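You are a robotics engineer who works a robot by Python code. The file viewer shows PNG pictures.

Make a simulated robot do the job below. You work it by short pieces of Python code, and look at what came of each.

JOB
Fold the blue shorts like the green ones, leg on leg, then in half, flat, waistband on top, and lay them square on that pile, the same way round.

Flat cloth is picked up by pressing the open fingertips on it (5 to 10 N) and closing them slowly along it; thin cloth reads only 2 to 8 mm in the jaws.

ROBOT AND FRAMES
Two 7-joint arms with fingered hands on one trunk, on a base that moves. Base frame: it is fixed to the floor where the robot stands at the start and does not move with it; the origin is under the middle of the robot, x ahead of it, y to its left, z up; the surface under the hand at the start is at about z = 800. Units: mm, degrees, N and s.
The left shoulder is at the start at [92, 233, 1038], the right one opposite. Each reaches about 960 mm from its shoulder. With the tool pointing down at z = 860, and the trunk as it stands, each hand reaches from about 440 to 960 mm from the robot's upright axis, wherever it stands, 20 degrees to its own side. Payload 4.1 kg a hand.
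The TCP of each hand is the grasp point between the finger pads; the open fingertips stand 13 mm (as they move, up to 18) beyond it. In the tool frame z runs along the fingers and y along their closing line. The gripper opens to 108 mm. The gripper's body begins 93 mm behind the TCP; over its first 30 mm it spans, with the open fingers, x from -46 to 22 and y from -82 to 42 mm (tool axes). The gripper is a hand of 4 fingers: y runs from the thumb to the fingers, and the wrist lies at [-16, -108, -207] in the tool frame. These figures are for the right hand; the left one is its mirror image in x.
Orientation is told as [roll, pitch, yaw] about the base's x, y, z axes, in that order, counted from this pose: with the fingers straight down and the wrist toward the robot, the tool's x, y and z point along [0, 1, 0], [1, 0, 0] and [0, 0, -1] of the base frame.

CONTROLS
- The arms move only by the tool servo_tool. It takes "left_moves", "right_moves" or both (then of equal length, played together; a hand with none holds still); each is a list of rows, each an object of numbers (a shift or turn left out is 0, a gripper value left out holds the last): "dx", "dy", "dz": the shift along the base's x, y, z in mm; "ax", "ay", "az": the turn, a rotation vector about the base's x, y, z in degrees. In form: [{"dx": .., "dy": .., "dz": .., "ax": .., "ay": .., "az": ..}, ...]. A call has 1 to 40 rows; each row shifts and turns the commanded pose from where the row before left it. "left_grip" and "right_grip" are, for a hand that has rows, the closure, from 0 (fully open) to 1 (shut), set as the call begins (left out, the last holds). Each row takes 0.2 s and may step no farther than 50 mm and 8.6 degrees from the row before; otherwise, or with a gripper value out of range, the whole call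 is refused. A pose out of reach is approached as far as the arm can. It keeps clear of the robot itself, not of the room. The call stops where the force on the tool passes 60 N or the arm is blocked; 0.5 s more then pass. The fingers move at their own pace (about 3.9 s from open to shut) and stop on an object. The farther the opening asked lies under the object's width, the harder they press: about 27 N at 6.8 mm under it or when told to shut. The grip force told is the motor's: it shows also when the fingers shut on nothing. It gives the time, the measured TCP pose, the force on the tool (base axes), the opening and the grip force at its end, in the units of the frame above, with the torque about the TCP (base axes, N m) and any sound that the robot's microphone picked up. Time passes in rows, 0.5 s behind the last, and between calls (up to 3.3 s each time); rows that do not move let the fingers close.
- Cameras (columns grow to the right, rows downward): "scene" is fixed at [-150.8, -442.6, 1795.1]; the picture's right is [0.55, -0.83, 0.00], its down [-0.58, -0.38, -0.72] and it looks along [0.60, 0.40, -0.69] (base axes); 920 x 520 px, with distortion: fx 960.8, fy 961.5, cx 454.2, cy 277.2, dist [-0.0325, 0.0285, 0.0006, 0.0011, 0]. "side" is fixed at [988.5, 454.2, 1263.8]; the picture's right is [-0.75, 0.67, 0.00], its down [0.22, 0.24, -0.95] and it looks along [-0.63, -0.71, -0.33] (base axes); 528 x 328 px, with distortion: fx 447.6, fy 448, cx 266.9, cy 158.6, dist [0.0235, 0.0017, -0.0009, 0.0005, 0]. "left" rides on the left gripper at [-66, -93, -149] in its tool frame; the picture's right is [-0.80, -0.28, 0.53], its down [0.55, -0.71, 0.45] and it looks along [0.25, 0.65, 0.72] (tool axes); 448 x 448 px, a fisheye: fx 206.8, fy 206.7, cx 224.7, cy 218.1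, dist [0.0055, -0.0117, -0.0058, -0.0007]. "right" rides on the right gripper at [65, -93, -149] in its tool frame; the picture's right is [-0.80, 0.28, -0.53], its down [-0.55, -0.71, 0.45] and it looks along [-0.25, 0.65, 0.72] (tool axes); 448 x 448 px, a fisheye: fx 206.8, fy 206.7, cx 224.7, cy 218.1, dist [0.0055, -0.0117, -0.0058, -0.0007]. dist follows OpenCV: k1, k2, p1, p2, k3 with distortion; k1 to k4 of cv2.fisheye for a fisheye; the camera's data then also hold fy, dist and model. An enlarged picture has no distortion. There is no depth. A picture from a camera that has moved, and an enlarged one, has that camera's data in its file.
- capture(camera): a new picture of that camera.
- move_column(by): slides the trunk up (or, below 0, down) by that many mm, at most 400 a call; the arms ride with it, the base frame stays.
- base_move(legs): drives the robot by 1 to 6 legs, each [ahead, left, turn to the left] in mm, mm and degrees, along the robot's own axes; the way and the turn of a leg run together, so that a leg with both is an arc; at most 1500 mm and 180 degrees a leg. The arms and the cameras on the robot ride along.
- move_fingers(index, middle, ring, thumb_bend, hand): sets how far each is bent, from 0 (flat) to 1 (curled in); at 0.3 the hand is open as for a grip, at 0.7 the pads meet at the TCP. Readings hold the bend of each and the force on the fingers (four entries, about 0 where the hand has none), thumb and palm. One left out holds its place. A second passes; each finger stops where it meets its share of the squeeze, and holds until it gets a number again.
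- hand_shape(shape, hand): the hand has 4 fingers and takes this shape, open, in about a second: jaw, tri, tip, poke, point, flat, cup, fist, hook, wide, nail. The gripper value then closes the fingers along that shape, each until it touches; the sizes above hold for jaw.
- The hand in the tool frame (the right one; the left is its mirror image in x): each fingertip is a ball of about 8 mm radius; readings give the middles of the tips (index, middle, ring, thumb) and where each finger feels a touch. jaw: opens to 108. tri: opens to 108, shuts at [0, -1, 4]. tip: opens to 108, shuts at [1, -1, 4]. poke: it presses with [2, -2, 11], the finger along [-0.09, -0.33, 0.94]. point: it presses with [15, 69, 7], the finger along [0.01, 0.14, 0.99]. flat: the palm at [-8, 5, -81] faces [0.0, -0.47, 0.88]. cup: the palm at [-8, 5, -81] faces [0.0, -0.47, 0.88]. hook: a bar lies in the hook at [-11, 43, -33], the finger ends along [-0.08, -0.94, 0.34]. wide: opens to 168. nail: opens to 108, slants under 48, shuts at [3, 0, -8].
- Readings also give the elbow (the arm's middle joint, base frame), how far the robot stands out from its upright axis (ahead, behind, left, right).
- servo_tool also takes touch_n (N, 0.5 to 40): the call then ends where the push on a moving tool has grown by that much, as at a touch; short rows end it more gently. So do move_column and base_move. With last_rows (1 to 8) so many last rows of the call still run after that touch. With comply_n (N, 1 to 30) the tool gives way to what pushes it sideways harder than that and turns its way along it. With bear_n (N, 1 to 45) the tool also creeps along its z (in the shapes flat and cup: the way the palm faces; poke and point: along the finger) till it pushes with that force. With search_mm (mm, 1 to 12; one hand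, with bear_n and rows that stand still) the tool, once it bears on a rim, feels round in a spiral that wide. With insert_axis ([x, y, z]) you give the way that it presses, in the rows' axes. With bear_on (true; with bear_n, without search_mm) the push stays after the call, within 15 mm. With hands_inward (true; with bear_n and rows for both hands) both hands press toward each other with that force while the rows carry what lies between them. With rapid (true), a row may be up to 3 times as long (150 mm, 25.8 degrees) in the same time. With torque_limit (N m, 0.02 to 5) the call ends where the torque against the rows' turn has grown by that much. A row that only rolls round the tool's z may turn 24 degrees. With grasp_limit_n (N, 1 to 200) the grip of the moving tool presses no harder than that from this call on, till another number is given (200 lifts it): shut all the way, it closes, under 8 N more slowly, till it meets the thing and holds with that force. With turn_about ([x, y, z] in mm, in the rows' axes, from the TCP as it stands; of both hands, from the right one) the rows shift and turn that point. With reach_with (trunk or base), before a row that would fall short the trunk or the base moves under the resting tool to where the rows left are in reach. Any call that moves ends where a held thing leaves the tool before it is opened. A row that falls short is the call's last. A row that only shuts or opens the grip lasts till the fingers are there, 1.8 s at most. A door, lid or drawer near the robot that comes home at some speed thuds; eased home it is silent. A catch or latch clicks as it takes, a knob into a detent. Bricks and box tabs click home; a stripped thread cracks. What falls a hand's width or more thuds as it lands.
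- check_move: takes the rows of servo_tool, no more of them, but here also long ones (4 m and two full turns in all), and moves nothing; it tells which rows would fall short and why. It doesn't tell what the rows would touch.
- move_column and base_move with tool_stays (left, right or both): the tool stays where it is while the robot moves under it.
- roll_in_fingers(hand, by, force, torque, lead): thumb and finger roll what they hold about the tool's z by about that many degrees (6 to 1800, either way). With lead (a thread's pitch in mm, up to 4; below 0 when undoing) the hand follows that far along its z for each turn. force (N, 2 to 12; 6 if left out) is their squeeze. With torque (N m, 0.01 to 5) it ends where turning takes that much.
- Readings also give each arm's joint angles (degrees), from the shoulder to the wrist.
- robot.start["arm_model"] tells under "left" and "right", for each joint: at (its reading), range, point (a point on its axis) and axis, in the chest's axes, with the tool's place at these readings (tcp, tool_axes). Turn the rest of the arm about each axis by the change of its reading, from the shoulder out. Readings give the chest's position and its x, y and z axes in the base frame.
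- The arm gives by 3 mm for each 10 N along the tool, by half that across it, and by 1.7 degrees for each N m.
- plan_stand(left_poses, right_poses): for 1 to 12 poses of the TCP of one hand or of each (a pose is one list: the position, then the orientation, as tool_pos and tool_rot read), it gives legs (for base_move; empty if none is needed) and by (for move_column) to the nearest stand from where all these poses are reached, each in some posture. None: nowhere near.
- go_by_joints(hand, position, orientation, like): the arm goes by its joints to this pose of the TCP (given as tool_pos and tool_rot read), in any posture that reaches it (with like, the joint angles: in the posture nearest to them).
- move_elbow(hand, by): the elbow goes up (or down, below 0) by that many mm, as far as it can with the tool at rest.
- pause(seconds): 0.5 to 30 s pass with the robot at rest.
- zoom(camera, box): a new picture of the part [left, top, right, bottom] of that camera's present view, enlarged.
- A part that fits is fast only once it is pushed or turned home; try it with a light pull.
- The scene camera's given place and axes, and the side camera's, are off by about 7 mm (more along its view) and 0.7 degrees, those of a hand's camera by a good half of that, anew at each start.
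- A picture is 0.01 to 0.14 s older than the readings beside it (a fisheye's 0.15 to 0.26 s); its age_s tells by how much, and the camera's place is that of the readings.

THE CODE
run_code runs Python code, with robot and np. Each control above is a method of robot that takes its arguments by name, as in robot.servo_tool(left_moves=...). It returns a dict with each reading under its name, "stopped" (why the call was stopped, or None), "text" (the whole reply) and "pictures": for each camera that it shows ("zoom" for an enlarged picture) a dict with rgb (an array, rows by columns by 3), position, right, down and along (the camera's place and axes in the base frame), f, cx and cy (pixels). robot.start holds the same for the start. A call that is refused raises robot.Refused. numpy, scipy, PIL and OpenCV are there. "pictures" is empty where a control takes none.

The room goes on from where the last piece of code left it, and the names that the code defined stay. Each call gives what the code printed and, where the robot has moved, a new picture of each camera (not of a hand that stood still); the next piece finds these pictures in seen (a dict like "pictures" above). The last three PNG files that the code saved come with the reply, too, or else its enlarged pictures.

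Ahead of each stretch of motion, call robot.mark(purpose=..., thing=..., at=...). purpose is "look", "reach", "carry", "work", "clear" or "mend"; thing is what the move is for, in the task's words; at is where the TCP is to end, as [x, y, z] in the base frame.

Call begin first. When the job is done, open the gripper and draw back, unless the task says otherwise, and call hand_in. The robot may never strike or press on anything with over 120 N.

Request:
begin()

```text
The code runs in /workdir/runs/start0.
clock: 0.0
left_tool_pos: [608.8, 192.4, 1073.6]
left_tool_rot: [0.1, 0.1, -0.2]
left_contact_force: [0.0, 0.0, 0.0]
left_wrist_torque: [0.0, 0.0, 0.0]
left_gripper_width: 107.8
left_grip_force: 0.1
left_shape: jaw
left_bend: [0.3, 0.3, 0.3, 0.3]
left_finger forces: [0.1, 0.0, 0.0, 0.0, 0.0, 0.0]
left_fingertips: [[-9.0, 61.3, 3.6], [10.6, 62.2, 4.8], [28.2, 62.9, 0.2], [6.5, -60.8, 1.6]]
left_joint angles: [89.2, 66.2, -49.6, 120.1, 79.2, -97.3, 71.1]
left_elbow: [361.0, 489.0, 1135.0]
right_tool_pos: [570.0, -293.7, 1059.1]
right_tool_rot: [0.0, 0.2, 0.1]
right_contact_force: [0.0, 0.0, 0.0]
right_wrist_torque: [0.0, 0.0, 0.0]
right_gripper_width: 107.8
right_grip_force: 0.0
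right_shape: jaw
right_bend: [0.3, 0.3, 0.3, 0.3]
right_finger forces: [0.1, 0.1, 0.0, 0.0, 0.0, 0.0]
right_fingertips: [[9.2, 61.0, 3.4], [-10.3, 62.0, 3.9], [-27.3, 61.6, 0.0], [-6.7, -61.0, 2.1]]
right_joint angles: [74.0, 75.5, -29.0, 103.2, -100.7, 98.9, -139.6]
right_elbow: [304.0, -548.0, 1096.0]
trunk travel left (down, up): [-524.0, 416.0]
robot x, y, heading: [2.0, -1.4, -0.1]
stands out: [690.0, 290.0, 560.0, 630.0]
chest position: [4.1, -0.5, 1017.5]
chest axes: [[1.0, 0.0, -0.004], [0.0, 1.0, 0.0005], [0.004, -0.0005, 1.0]]
at 0 s; pictures: scene, right, left, side
```

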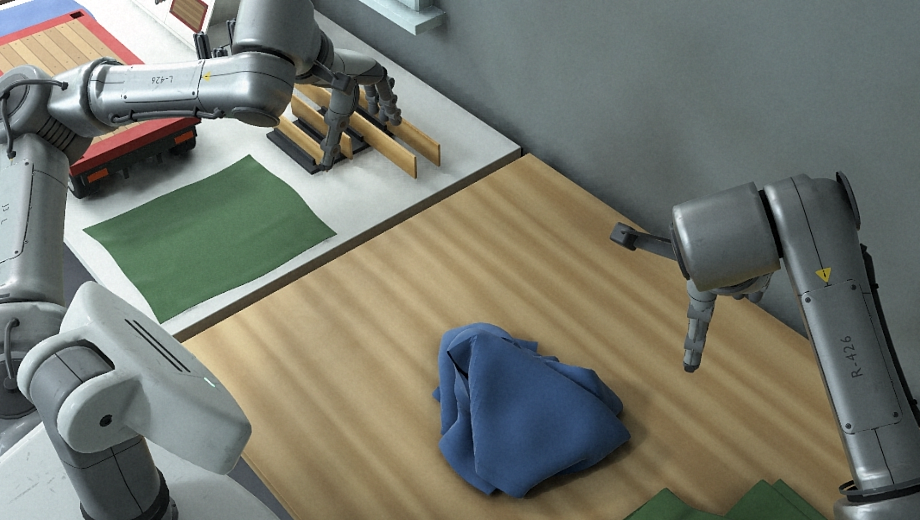

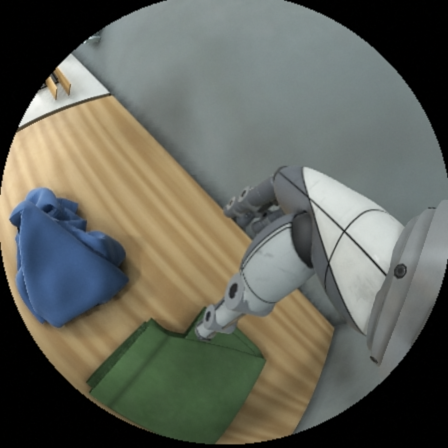

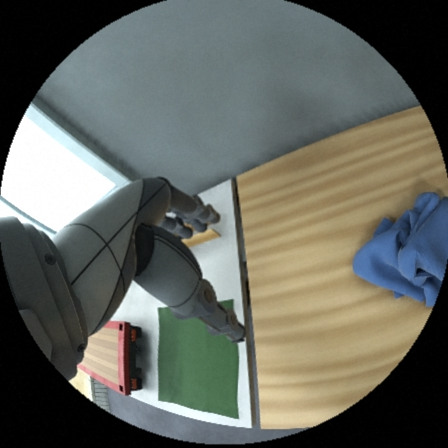

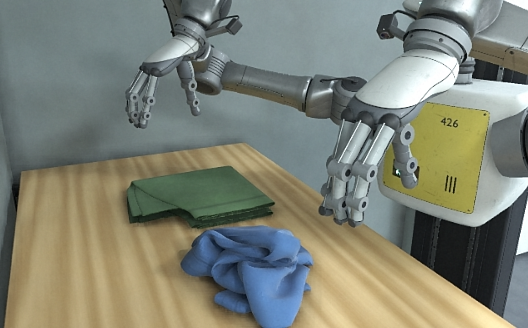

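```python
import numpy as np, cv2, json
from PIL import Image
print(robot.start.keys())
for k,v in robot.start['pictures'].items():
    print(k,{kk:(vv if kk!='rgb' else vv.shape) for kk,vv in v.items()})
z1=robot.zoom(camera='scene',box=[400,290,660,520])
z2=robot.zoom(camera='side',box=[110,150,330,328])
z3=robot.zoom(camera='right',box=[70,280,290,448])
for i,z in enumerate([z1,z2,z3]):
    p=z['pictures']['zoom']; print(p['rgb'].shape,{kk:vv for kk,vv in p.items() if kk!='rgb'})
    Image.fromarray(p['rgb']).save(f'z{i}.png')
```

```text
dict_keys(['stopped', 'text', 'clock', 'left_tool_pos', 'left_tool_rot', 'left_contact_force', 'left_wrist_torque', 'left_gripper_width', 'left_grip_force', 'left_shape', 'left_bend', 'left_finger forces', 'left_fingertips', 'left_joint angles', 'left_elbow', 'right_tool_pos', 'right_tool_rot', 'right_contact_force', 'right_wrist_torque', 'right_gripper_width', 'right_grip_force', 'right_shape', 'right_bend', 'right_finger forces', 'right_fingertips', 'right_joint angles', 'right_elbow', 'trunk travel left (down, up)', 'robot x, y, heading', 'stands out', 'chest position', 'chest axes', 'pictures', 'arm_model'])
scene {'position': array([-150.8, -442.6, 1795.1]), 'right': array([ 0.5536, -0.8328,  0.    ]), 'down': array([-0.5786, -0.3846, -0.7192]), 'along': array([ 0.599 ,  0.3982, -0.6948]), 'f': 960.8, 'cx': 454.2, 'cy': 277.2, 'fy': 961.5, 'dist': array([-0.0325,  0.0285,  0.0006,  0.0011,  0.    ]), 'model': 'radial', 'age_s': 0.089, 'rgb': (520, 920, 3)}
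right {'position': array([ 477.2, -227.5, 1207.5]), 'right': array([ 0.2849, -0.7976,  0.5316]), 'down': array([-0.706 , -0.5498, -0.4465]), 'along': array([ 0.6484, -0.2481, -0.7197]), 'f': 206.8, 'cx': 224.7, 'cy': 218.1, 'fy': 206.7, 'dist': array([ 0.0055, -0.0117, -0.0058, -0.0007]), 'model': 'fisheye', 'age_s': 0.254, 'rgb': (448, 448, 3)}
left {'position': array([ 515.6,  127.4, 1222.9]), 'right': array([-0.2855, -0.7962, -0.5335]), 'down': array([-0.704 ,  0.5519, -0.447 ]), 'along': array([ 0.6503,  0.248 , -0.7181]), 'f': 206.8, 'cx': 224.7, 'cy': 218.1, 'fy': 206.7, 'dist': array([ 0.0055, -0.0117, -0.0058, -0.0007]), 'model': 'fisheye', 'age_s': 0.228, 'rgb': (448, 448, 3)}
side {'position': array([ 988.5,  454.2, 1263.8]), 'right': array([-0.746,  0.666,  0.   ]), 'down': array([ 0.2171,  0.2432, -0.9454]), 'along': array([-0.6296, -0.7052, -0.326 ]), 'f': 447.6, 'cx': 266.9, 'cy': 158.6, 'fy': 448.0, 'dist': array([ 0.0235,  0.0017, -0.0009,  0.0005,  0.    ]), 'model': 'radial', 'age_s': 0.073, 'rgb': (328, 528, 3)}
(518, 920, 3) {'position': array([-150.8, -442.6, 1795.1]), 'right': array([ 0.5536, -0.8328,  0.    ]), 'down': array([-0.5786, -0.3846, -0.7192]), 'along': array([ 0.599 ,  0.3982, -0.6948]), 'f': 2159.0, 'cx': 289.3, 'cy': -28.9, 'age_s': 0.089}
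(328, 528, 3) {'position': array([ 988.5,  454.2, 1263.8]), 'right': array([-0.746,  0.666,  0.   ]), 'down': array([ 0.2171,  0.2432, -0.9454]), 'along': array([-0.6296, -0.7052, -0.326 ]), 'f': 828.5, 'cx': 350.3, 'cy': 15.8, 'age_s': 0.073}
(448, 448, 3) {'position': array([ 477.2, -227.5, 1207.5]), 'right': array([ 0.2849, -0.7976,  0.5316]), 'down': array([-0.706 , -0.5498, -0.4465]), 'along': array([ 0.6484, -0.2481, -0.7197]), 'f': 104.4, 'cx': 223.8, 'cy': 223.8, 'age_s': 0.254}
at 0 s; pictures: z0.png, z1.png, z2.png
```

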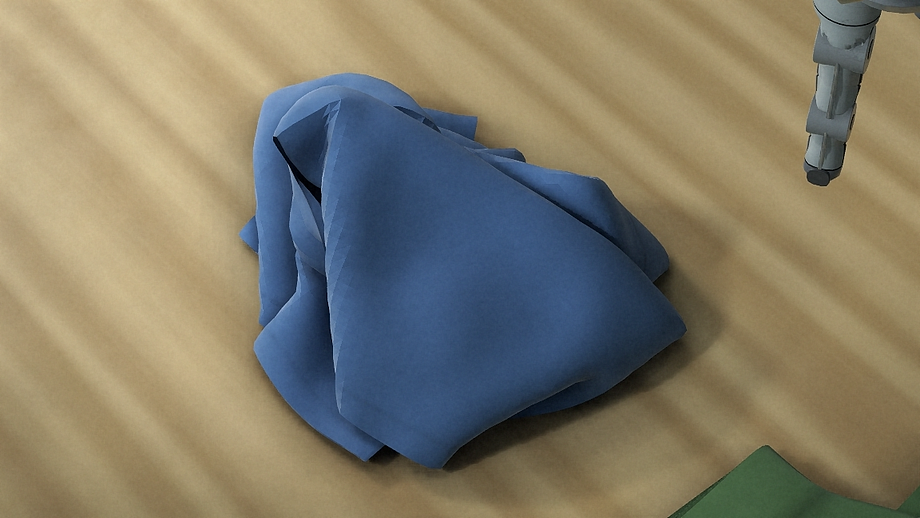

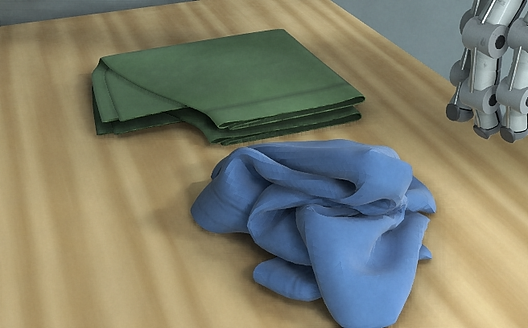

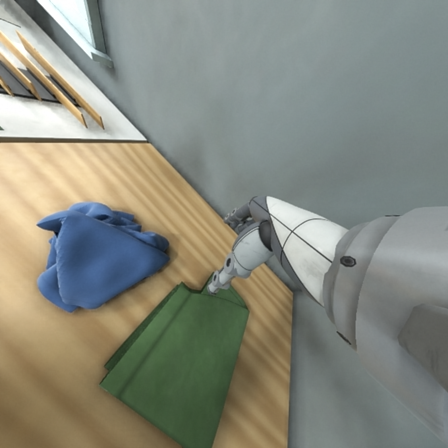

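```python
def proj(c,P):
    P=np.asarray(P,float); sh=P.shape[:-1]; d=P.reshape(-1,3)-c['position']
    x=d@c['right']; y=d@c['down']; z=d@c['along']
    m=c.get('model'); fy=c.get('fy',c['f'])
    if m=='fisheye':
        r=np.hypot(x,y); th=np.arctan2(r,z); k=c['dist']
        td=th*(1+k[0]*th**2+k[1]*th**4+k[2]*th**6+k[3]*th**8)
        u=td*x/np.maximum(r,1e-9); v=td*y/np.maximum(r,1e-9)
        u[th>1.4]=1e4
    else:
        u=x/z; v=y/z
        if m=='radial':
            k1,k2,p1,p2,k3=c['dist']; r2=u*u+v*v; s=1+k1*r2+k2*r2**2+k3*r2**3
            u,v=u*s+2*p1*u*v+p2*(r2+2*u*u), v*s+p1*(r2+2*v*v)+2*p2*u*v
        u[z<=0]=1e4
    return np.stack([c['f']*u+c['cx'],fy*v+c['cy']],-1).reshape(*sh,2)
def ray(c,uv):
    m=c.get('model'); fy=c.get('fy',c['f'])
    K=np.array([[c['f'],0,c['cx']],[0,fy,c['cy']],[0,0,1.]])
    p=np.array([[uv]],float)
    if m=='fisheye': n=cv2.fisheye.undistortPoints(p,K,np.array(c['dist'],float))[0,0]
    elif m=='radial': n=cv2.undistortPoints(p,K,np.array(c['dist'],float))[0,0]
    else: n=np.array([(uv[0]-c['cx'])/c['f'],(uv[1]-c['cy'])/fy])
    d=n[0]*c['right']+n[1]*c['down']+c['along']; return d/np.linalg.norm(d)
def bp(c,uv,z=800):
    d=ray(c,uv); return c['position']+d*(z-c['position'][2])/d[2]
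def tri(obs):
    A=np.zeros((3,3));b=np.zeros(3)
    for c,uv in obs:
        d=ray(c,uv); M=np.eye(3)-np.outer(d,d); A+=M; b+=M@c['position']
    P=np.linalg.solve(A,b)
    return P,[round(float(np.linalg.norm(np.cross(P-c['position'],ray(c,uv)))),1) for c,uv in obs]
def ortho(c,z=800,xr=(250,1000),yr=(-750,450),s=1.0,grid=True,step=100):
    xs=np.arange(xr[1],xr[0],-1/s); ys=np.arange(yr[1],yr[0],-1/s)
    X,Y=np.meshgrid(xs,ys,indexing='ij')
    uv=proj(c,np.stack([X,Y,np.full_like(X,z)],-1)).astype(np.float32)
    im=cv2.remap(c['rgb'],uv[...,0],uv[...,1],cv2.INTER_CUBIC)
    if grid:
        im=im.copy(); ov=im.copy()
        for x in range(int(np.ceil(xr[0]/step))*step,xr[1]+1,step):
            r=int((xr[1]-x)*s); cv2.line(ov,(0,r),(im.shape[1],r),(255,255,255),1); cv2.putText(im,str(x),(2,r-2),0,0.4,(255,0,0),1); cv2.putText(ov,str(x),(2,r-2),0,0.4,(255,0,0),1)
        for y in range(int(np.ceil(yr[0]/step))*step,yr[1]+1,step):
            r=int((yr[1]-y)*s); cv2.line(ov,(r,0),(r,im.shape[0]),(255,255,255),1); cv2.putText(im,str(y),(r+2,12),0,0.4,(255,0,0),1); cv2.putText(ov,str(y),(r+2,12),0,0.4,(255,0,0),1)
        im=cv2.addWeighted(im,0.7,ov,0.3,0)
    return im
def save(im,n): Image.fromarray(im).save(n+'.png')
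S0=robot.start['pictures']
save(ortho(S0['scene']),'o_scene'); save(ortho(S0['right']),'o_right'); save(ortho(S0['side']),'o_side')
```

```text
at 0 s; pictures: o_scene.png, o_right.png, o_side.png
```

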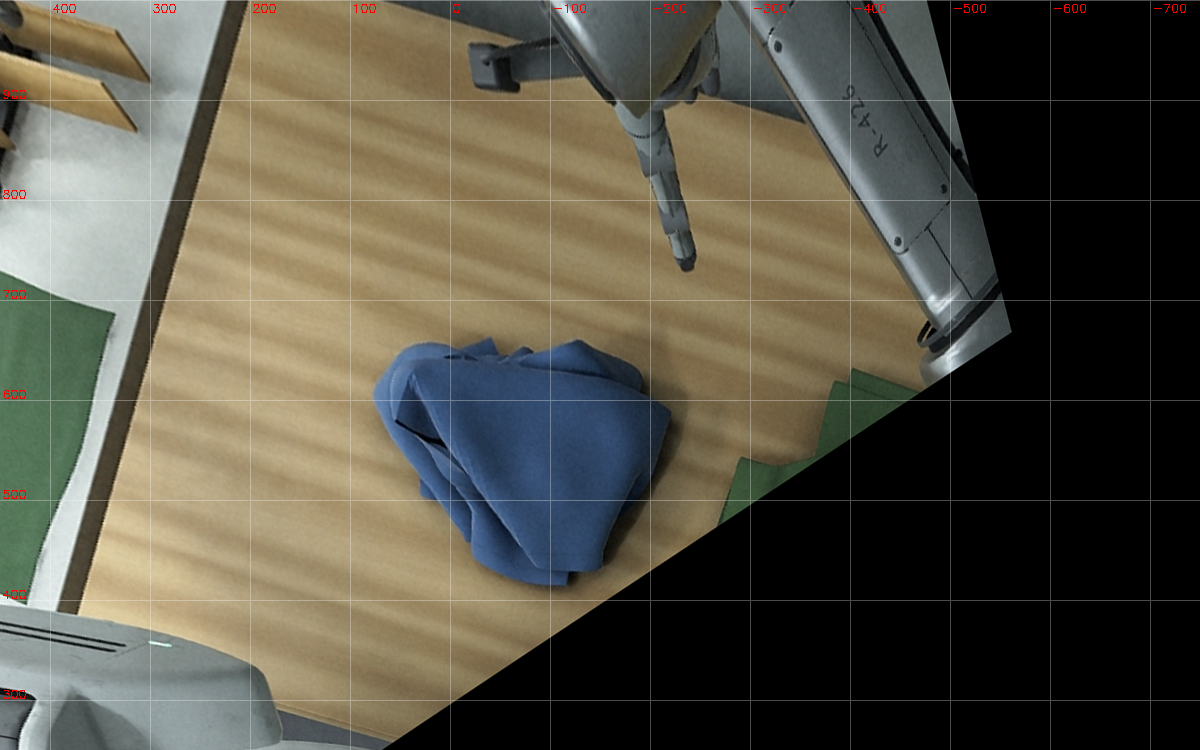

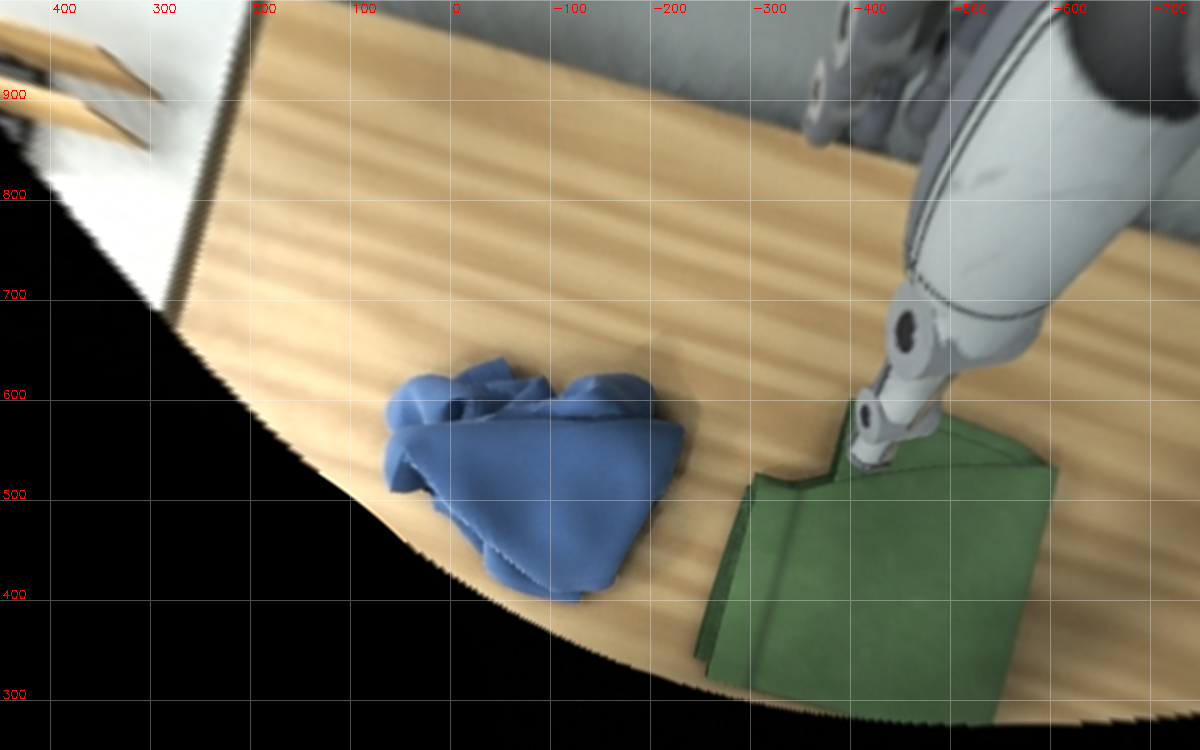

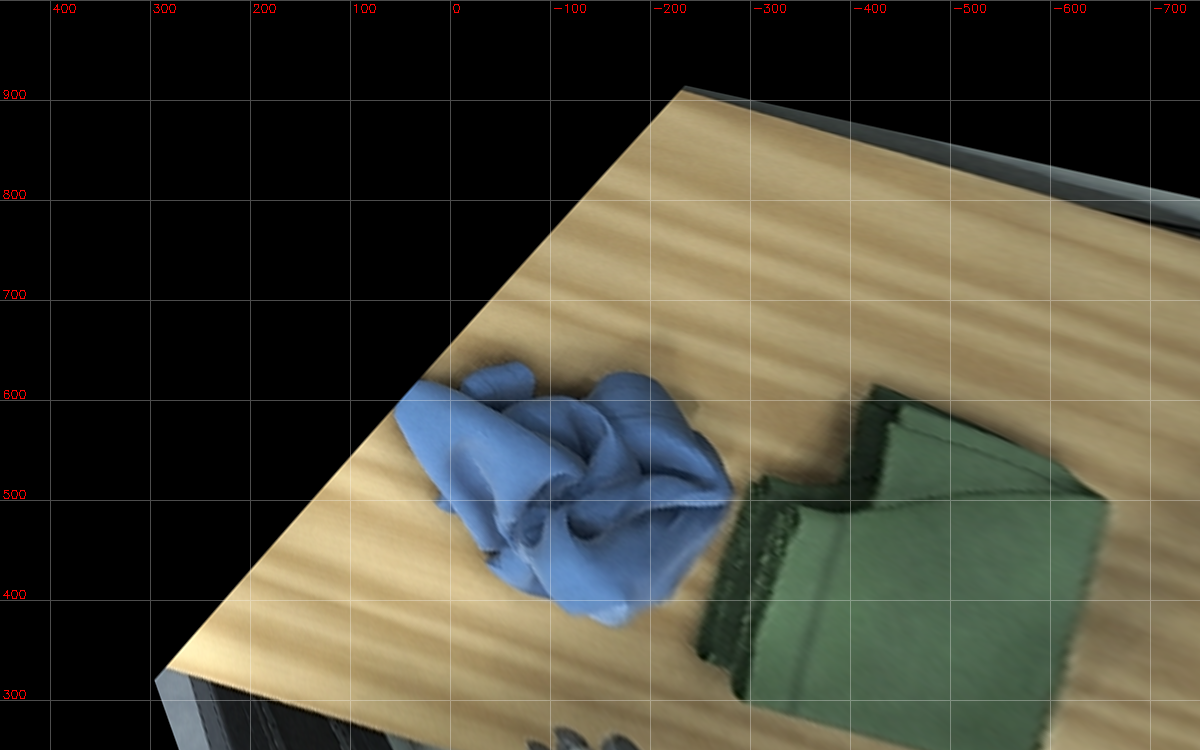

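```python
def zoom(cam,box,name,gain=1.0,up=1):
    p=robot.zoom(camera=cam,box=box)['pictures']['zoom']
    im=p['rgb']
    if gain!=1: im=np.clip(255*(im/255.)**(1/gain),0,255).astype(np.uint8)
    if up!=1: im=cv2.resize(im,None,fx=up,fy=up,interpolation=cv2.INTER_CUBIC)
    save(im,name); return p
g1=zoom('side',[120,155,285,240],'g1',1.5,2)
g2=zoom('side',[120,170,210,230],'g2',1.6,2)
g3=zoom('side',[185,175,280,235],'g3',1.6,2)
```

```text
at 0 s; pictures: g1.png, g2.png, g3.png
```

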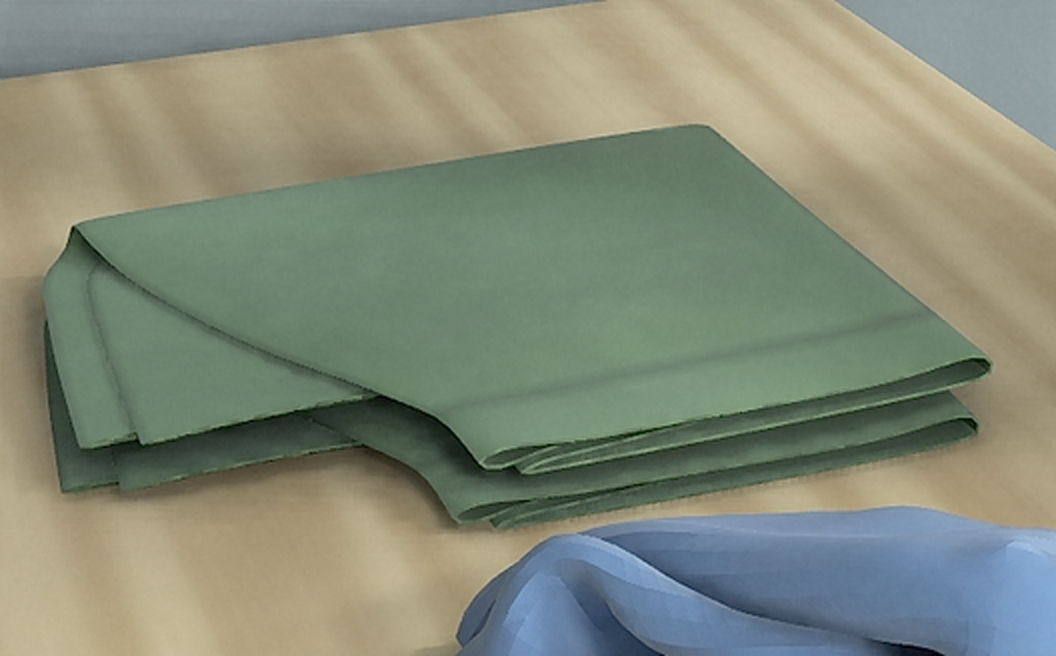

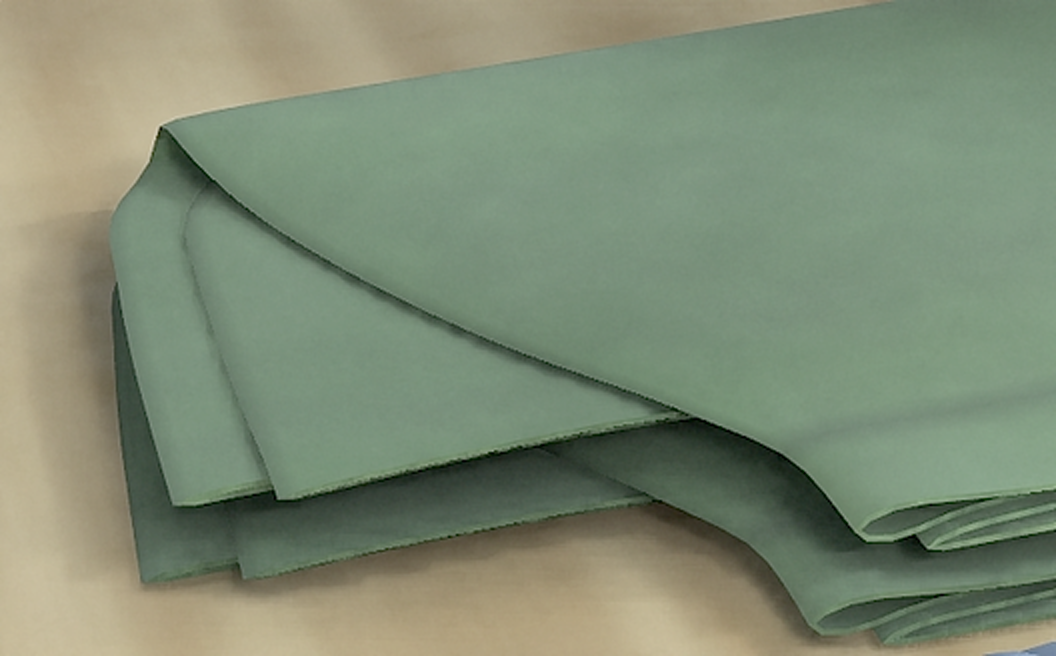

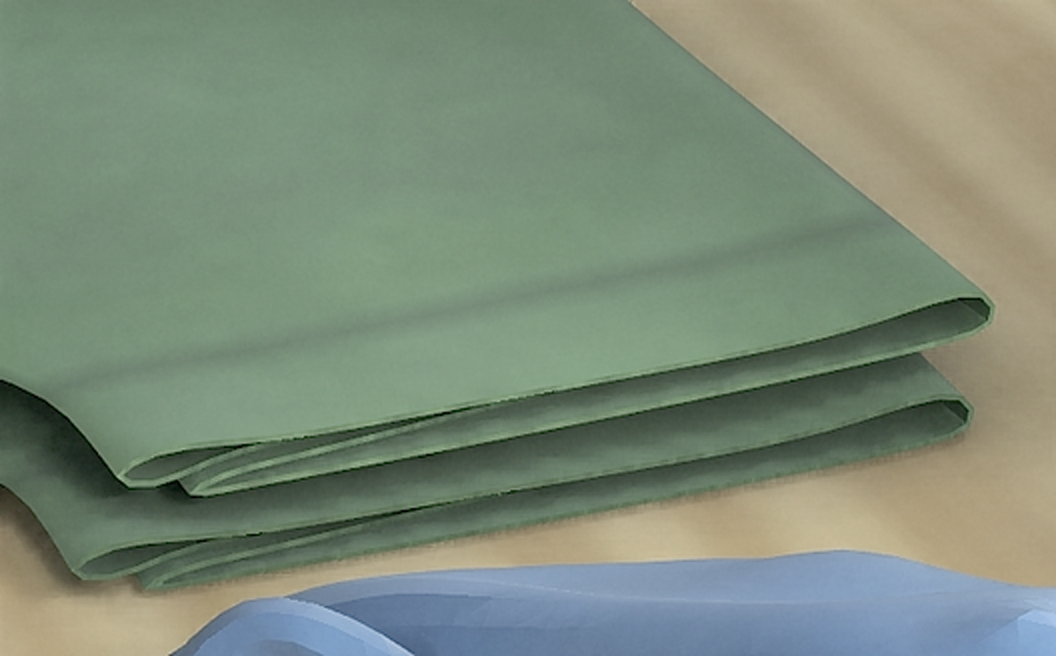

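```python
b1=zoom('scene',[425,315,555,415],'b1',1.6,1)
b2=zoom('scene',[430,400,560,505],'b2',1.6,1)
b3=zoom('side',[175,218,325,328],'b3',1.2,2)
```

```text
at 0 s; pictures: b1.png, b2.png, b3.png
```

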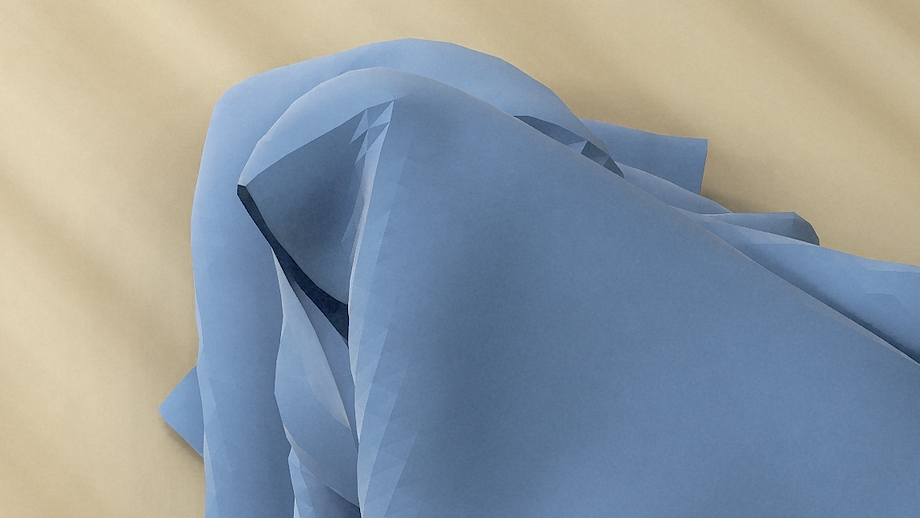

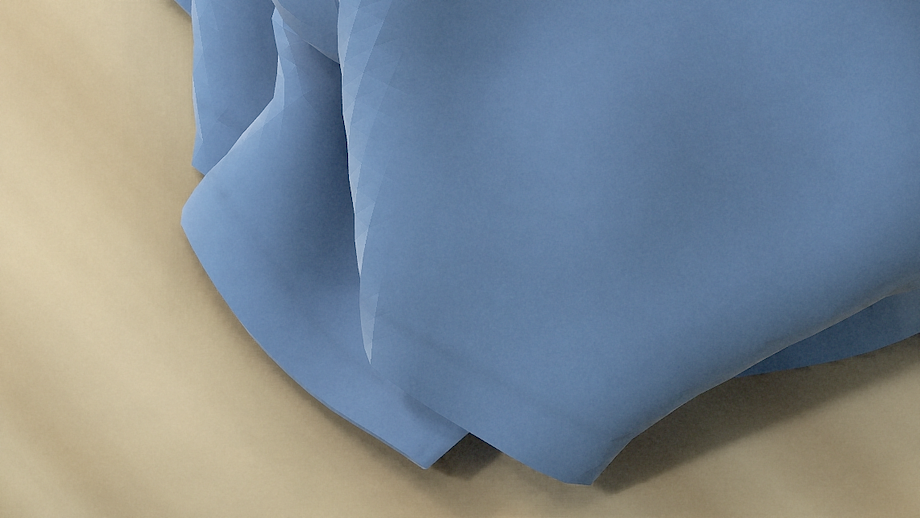

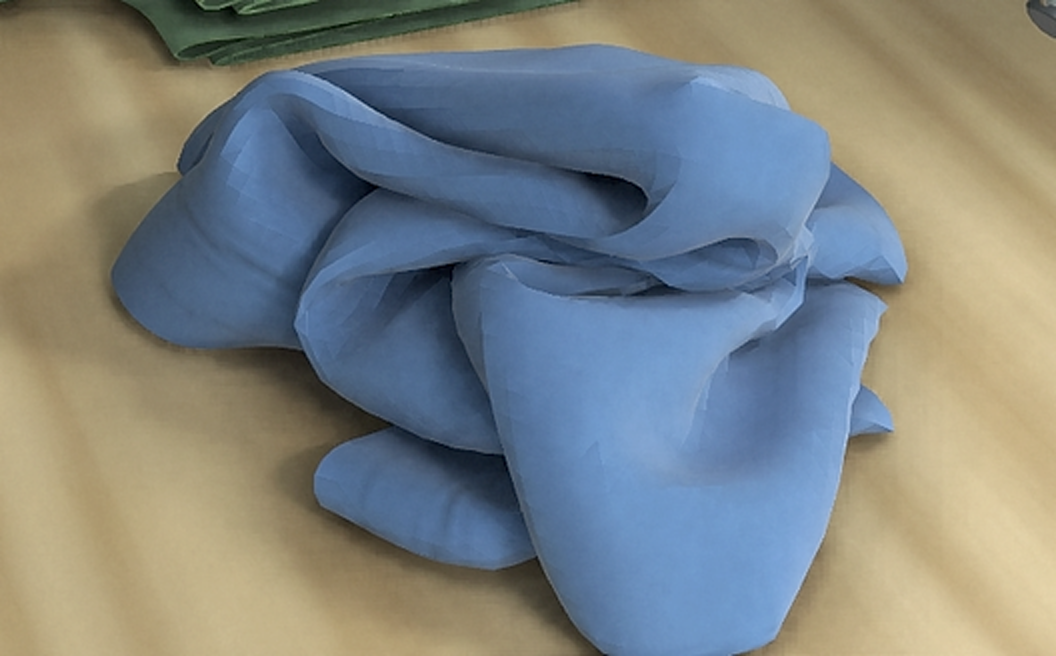

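```python
def enh(im,clip=3.0):
    lab=cv2.cvtColor(im,cv2.COLOR_RGB2LAB); lab[...,0]=cv2.createCLAHE(clip,(4,4)).apply(lab[...,0]); return cv2.cvtColor(lab,cv2.COLOR_LAB2RGB)
b4=zoom('scene',[520,330,645,470],'b4',1.6,1)
b5=zoom('side',[225,222,315,282],'b5',1.1,2)
p=robot.zoom(camera='scene',box=[425,312,640,505])['pictures']['zoom']
save(cv2.resize(enh(cv2.GaussianBlur(p['rgb'],(0,0),1.0))[:,150:780],None,fx=1.7,fy=1.7,interpolation=cv2.INTER_CUBIC),'b6')
```

```text
at 0 s; pictures: b4.png, b5.png, b6.png
```

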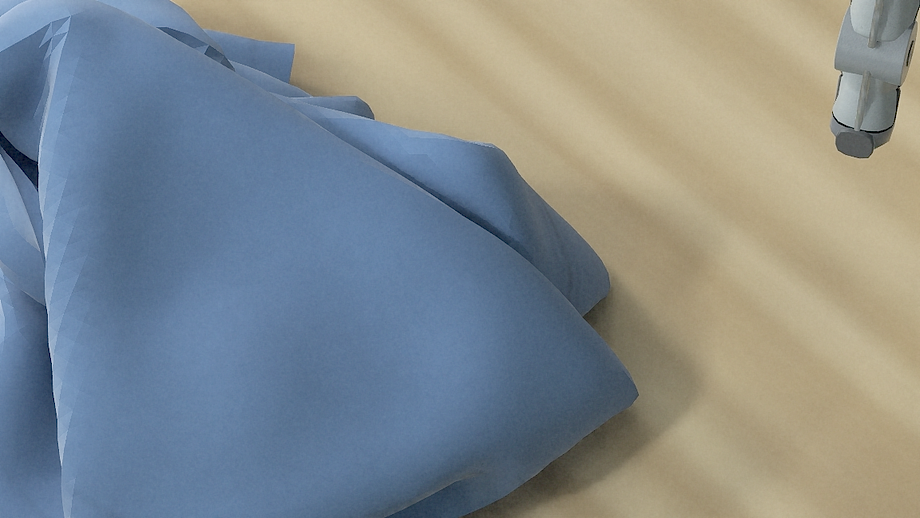

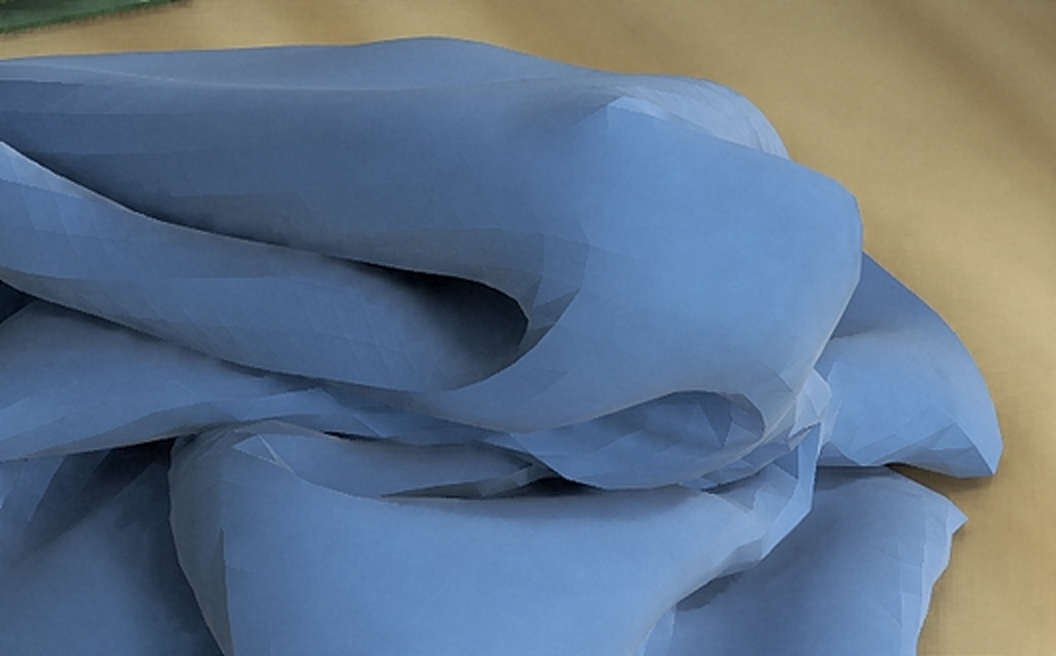

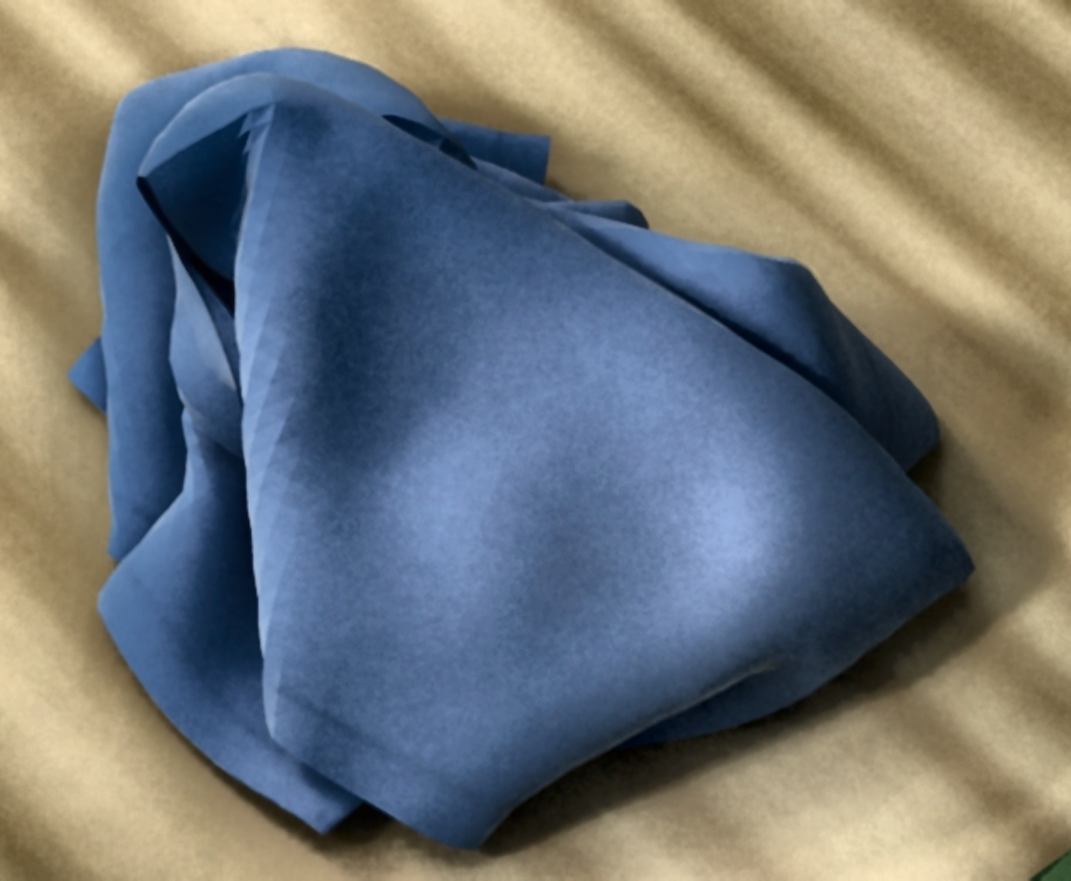

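```python
def zavg(cam,box,n=4):
    ps=[robot.zoom(camera=cam,box=box)['pictures']['zoom'] for _ in range(n)]
    p=dict(ps[0]); p['avg']=np.mean([q['rgb'].astype(float) for q in ps],0); 
    p['sd']=np.mean(np.abs(ps[0]['rgb'].astype(float)-ps[-1]['rgb']))
    return p
def band(a,s1=1.5,s2=14,g=9):
    L=np.log(a.sum(-1)+10)
    d=cv2.GaussianBlur(L,(0,0),s1)-cv2.GaussianBlur(L,(0,0),s2)
    base=255*(a/255.)**(1/1.5)
    return np.clip(base*np.exp(np.clip(g*d,-0.7,0.5))[...,None],0,255).astype(np.uint8)
pa=zavg('scene',[430,410,560,505]); print(pa['sd']); save(band(pa['avg']),'a1')
pb=zavg('side',[178,235,262,320]); save(cv2.resize(band(pb['avg'],0.8,7),None,fx=2,fy=2,interpolation=cv2.INTER_CUBIC),'a2')
pc=zavg('scene',[500,325,645,450]); save(band(pc['avg']),'a3')
```

```text
2.094846399194225
at 0 s; pictures: a1.png, a2.png, a3.png
```

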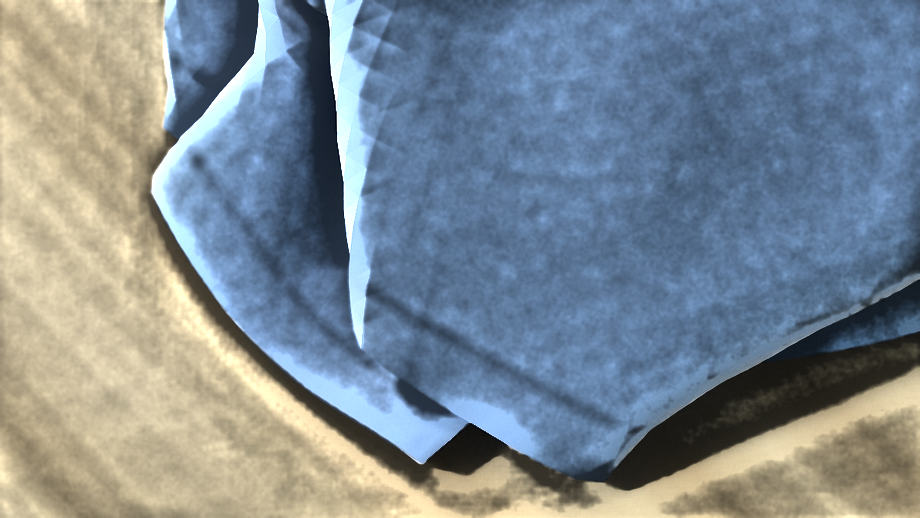

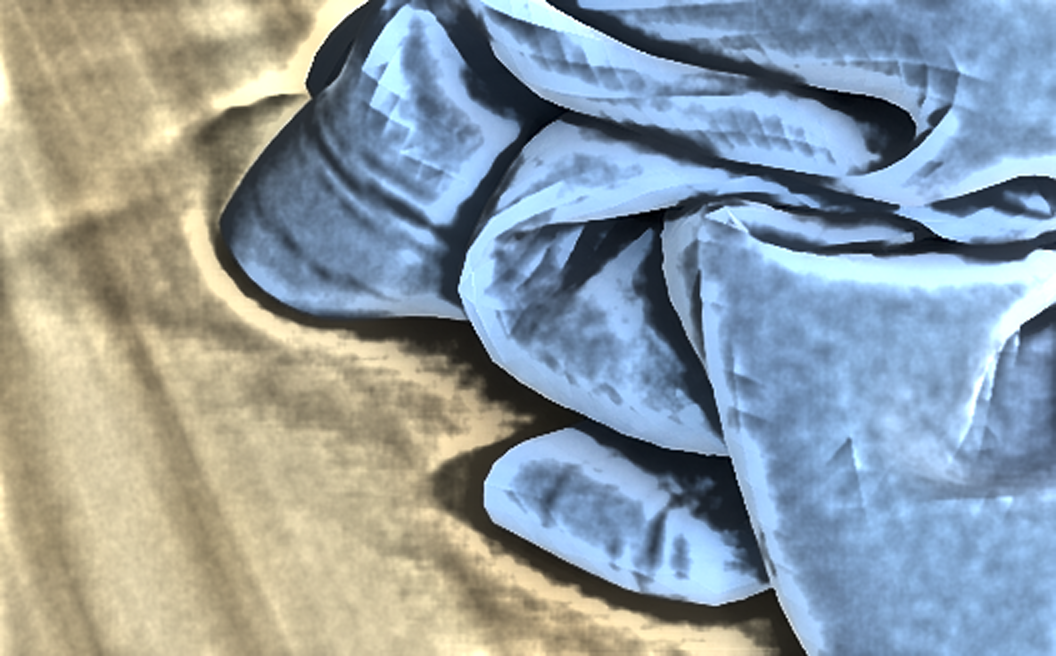

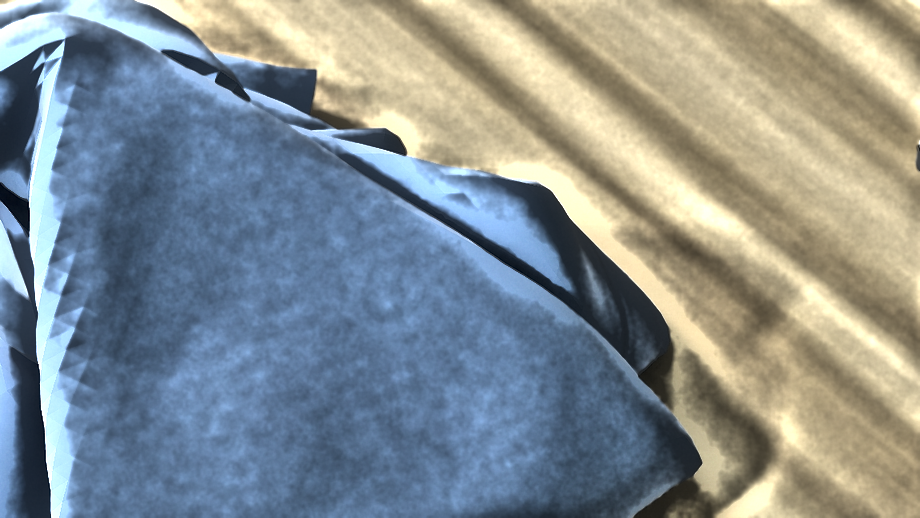

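```python
def show(a,gam=1.3,lo=None):
    return np.clip(255*(a/255.)**(1/gam),0,255).astype(np.uint8)
pB=zavg('side',[195,275,283,328],6); 
save(cv2.resize(band(pB['avg'],0.8,10,4),None,fx=2,fy=2,interpolation=cv2.INTER_CUBIC),'a1')
pA=zavg('side',[170,228,258,283],6); 
save(cv2.resize(band(pA['avg'],0.8,10,4),None,fx=2,fy=2,interpolation=cv2.INTER_CUBIC),'a2')
pl=robot.capture(camera='left')['pictures']['left']
save(cv2.resize(pl['rgb'][180:320,340:448],None,fx=6,fy=6,interpolation=cv2.INTER_CUBIC),'a3')
sc=S0['scene']; sd=S0['side']
print('B tip',tri([(sc,(538,342)),(sd,(215,298))]))
print('A tip',tri([(sc,(623,405)),(sd,(181,264))]))
print('A top',tri([(sc,(593,370)),(sd,(205,238))]))
print('T',tri([(sc,(477,334)),(sd,(281,235))]))
print('pile waist far corner',bp(sc,(666,488),830), 'hem',bp(sc,(762,480),815),bp(sc,(779,479),810))
```

```text
B tip (array([647.69972182, -50.3074725 , 820.53485229]), [1.0, 1.0])
A tip (array([ 624.69123955, -192.10684575,  806.39794085]), [0.8, 0.8])
A top (array([ 600.49978334, -149.91635724,  870.56747106]), [2.7, 2.7])
T (array([541.76853026, -14.35939622, 909.90141357]), [1.7, 1.7])
pile waist far corner [ 521.60850921 -295.66351068  830.        ] hem [ 606.56515415 -385.51172922  815.        ] [ 623.23376375 -401.99686253  810.        ]
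at 0 s; pictures: a1.png, a2.png, a3.png
```

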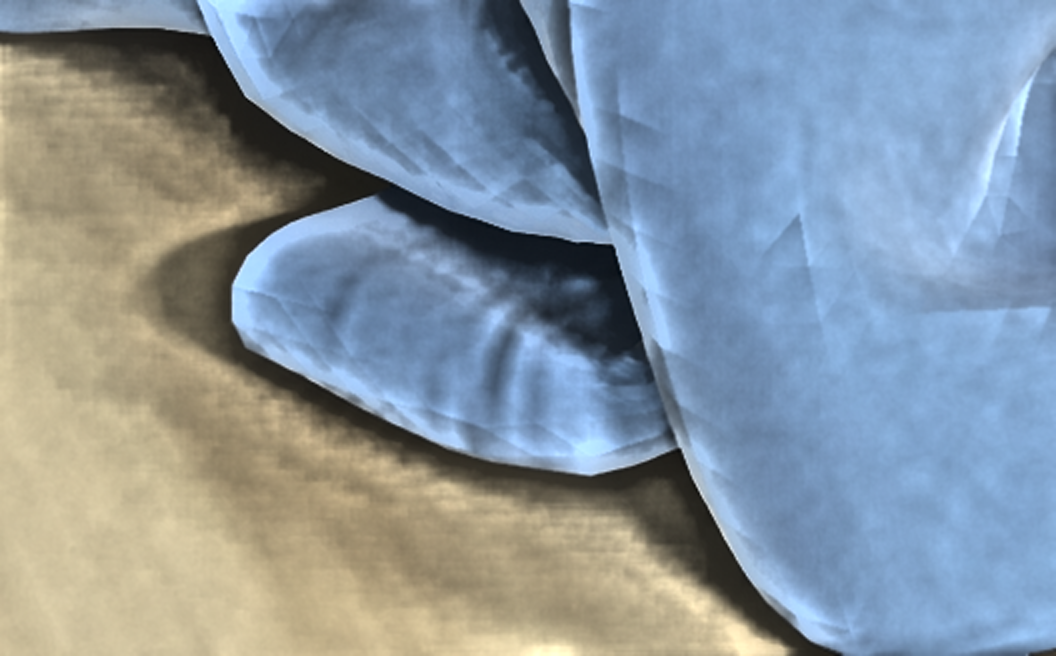

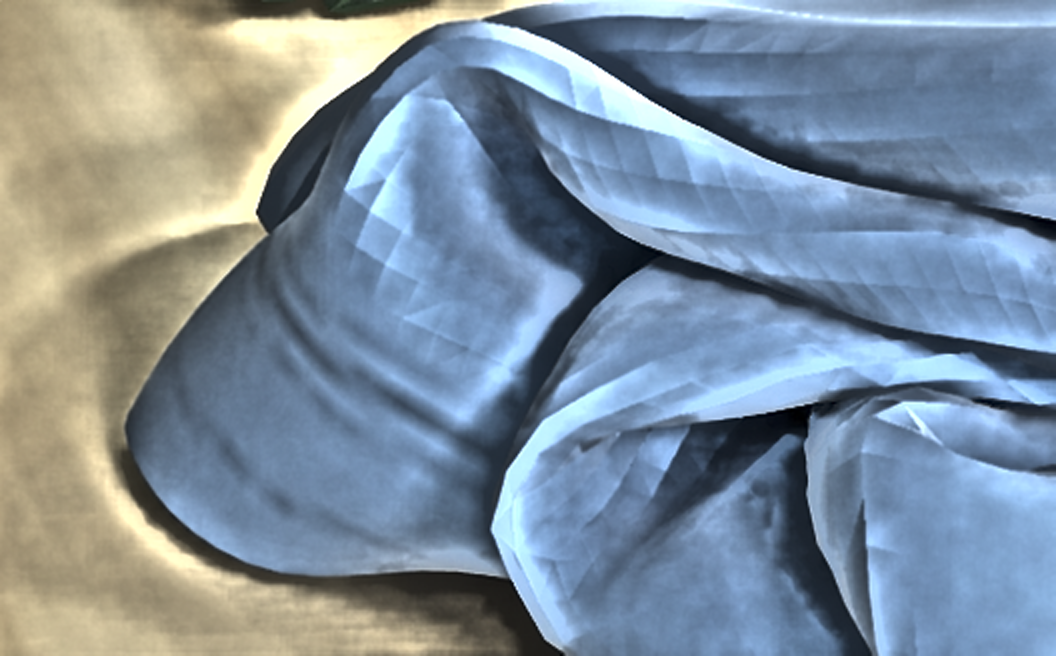

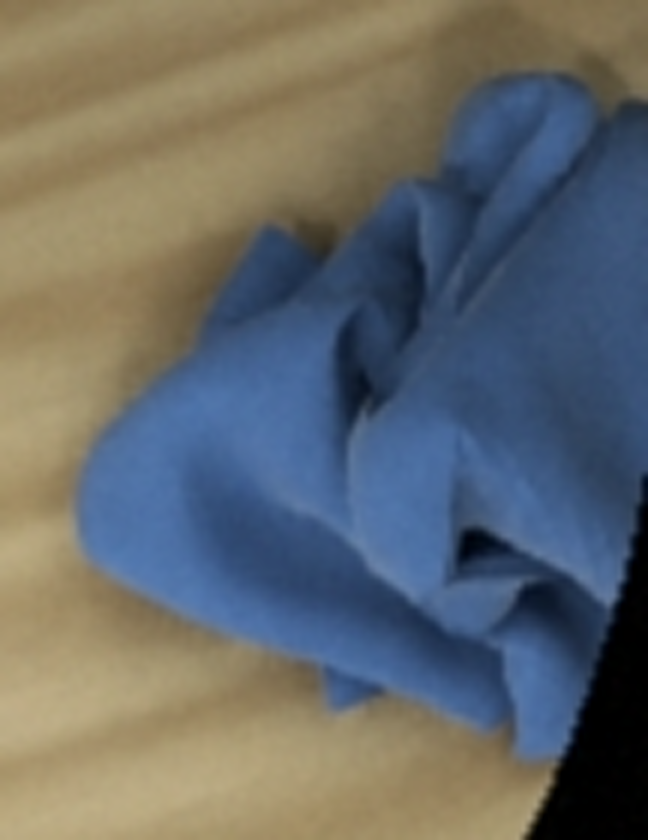

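```python
from scipy.spatial.transform import Rotation as Rot
R0=np.array([[0,1,0],[1,0,0],[0,0,-1.]]).T
def Rm(rpy): return Rot.from_euler('xyz',rpy,degrees=True).as_matrix()
def Rtool(rpy): return Rm(rpy)@R0
def tips(st,h): return np.array(st[h+'_tool_pos'])+np.array(st[h+'_fingertips'])@Rtool(st[h+'_tool_rot']).T
st=robot.start
def marks(cam,box,P,name,up=1):
    p=robot.zoom(camera=cam,box=box)['pictures']['zoom']; im=cv2.resize(show(p['rgb'].astype(float)),None,fx=up,fy=up,interpolation=cv2.INTER_CUBIC)
    for q in proj(p,P):
        q=(q+0.5)*up-0.5
        if abs(q[0])<5000: cv2.drawMarker(im,(int(round(q[0])),int(round(q[1]))),(255,0,0),cv2.MARKER_CROSS,12,1)
    save(im,name); print(name,np.round((proj(p,P)+0.5)*up-0.5,1).tolist()); return p
TL=tips(st,'left');TR=tips(st,'right')
c1=marks('scene',[290,80,450,180],TL,'a1')
c2=marks('side',[305,150,445,237],TL,'a2',2)
c3=marks('side',[110,70,220,138],TR,'a3',2)
print(proj(sc,TR))
print(json.dumps(robot.start['arm_model'],default=lambda o:np.round(o,2).tolist())[:3000])
```

```text
a1 [[629.8, 246.5], [569.4, 223.5], [514.6, 184.7], [274.4, 466.2]]
a2 [[138.8, 424.4], [247.0, 482.5], [353.5, 497.2], [747.7, 218.4]]
a3 [[314.6, 533.6], [262.0, 517.7], [221.4, 481.4], [814.3, 411.5]]
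[[730.51094788 294.4655167 ]
 [747.78064871 301.29210616]
 [763.49446949 305.19194309]
 [699.87397746 371.07698727]]
{"left": {"at": [89.25, 66.23, -49.6, 120.07, 79.21, -97.29, 71.12], "range": [[-66.0, 170.0], [-23.0, 147.0], [-147.0, 147.0], [2.0, 144.0], [-164.0, 164.0], [-115.0, 115.0], [-172.0, 172.0]], "point": [[65.9, 166.1, 0.5], [87.6, 233.4, 21.0], [162.8, 316.5, 46.0], [356.6, 489.6, 118.9], [402.2, 399.6, 163.5], [490.6, 209.7, 267.2], [524.0, 209.7, 223.5]], "axis": [[0.0012, -0.9555, -0.2951], [0.0094, -0.2951, 0.9554], [-0.6546, -0.7241, -0.2172], [0.4828, -0.1794, -0.8572], [-0.1754, 0.9392, -0.2953], [-0.7525, -0.3213, -0.5749], [-0.6074, 0.0012, 0.7944]], "slides": [false, false, false, false, false, false, false], "tcp": [600.2, 193.4, 61.0], "tool_axes": [[0.0027, 1.0, 0.0005], [1.0, -0.0027, 0.0071], [0.0071, 0.0005, -1.0]]}, "right": {"at": [73.96, 75.52, -28.96, 103.23, -100.65, 98.94, -139.58], "range": [[-66.0, 170.0], [-23.0, 147.0], [-147.0, 147.0], [2.0, 144.0], [-164.0, 164.0], [-115.0, 115.0], [-172.0, 172.0]], "point": [[65.9, -165.2, 0.6], [86.8, -234.1, 15.8], [144.7, -332.4, 29.0], [299.8, -547.4, 79.6], [373.1, -502.6, 148.7], [452.3, -309.0, 253.0], [485.6, -308.9, 209.3]], "axis": [[-0.0012, -0.9552, 0.296], [-0.2726, -0.2844, -0.9191], [0.5041, -0.8559, 0.1153], [-0.585, -0.2402, 0.7747], [0.5031, 0.6418, 0.5788], [-0.5171, 0.7602, -0.3934], [0.6059, 0.0004, -0.7956]], "slides": [false, false, false, false, false, false, false], "tcp": [561.5, -292.7, 46.6], "tool_axes": [[-0.0017, 1.0, -0.0008], [1.0, 0.0017, 0.0051], [0.0051, -0.0007, -1.0]]}}
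at 0 s; pictures: a1.png, a2.png, a3.png
```

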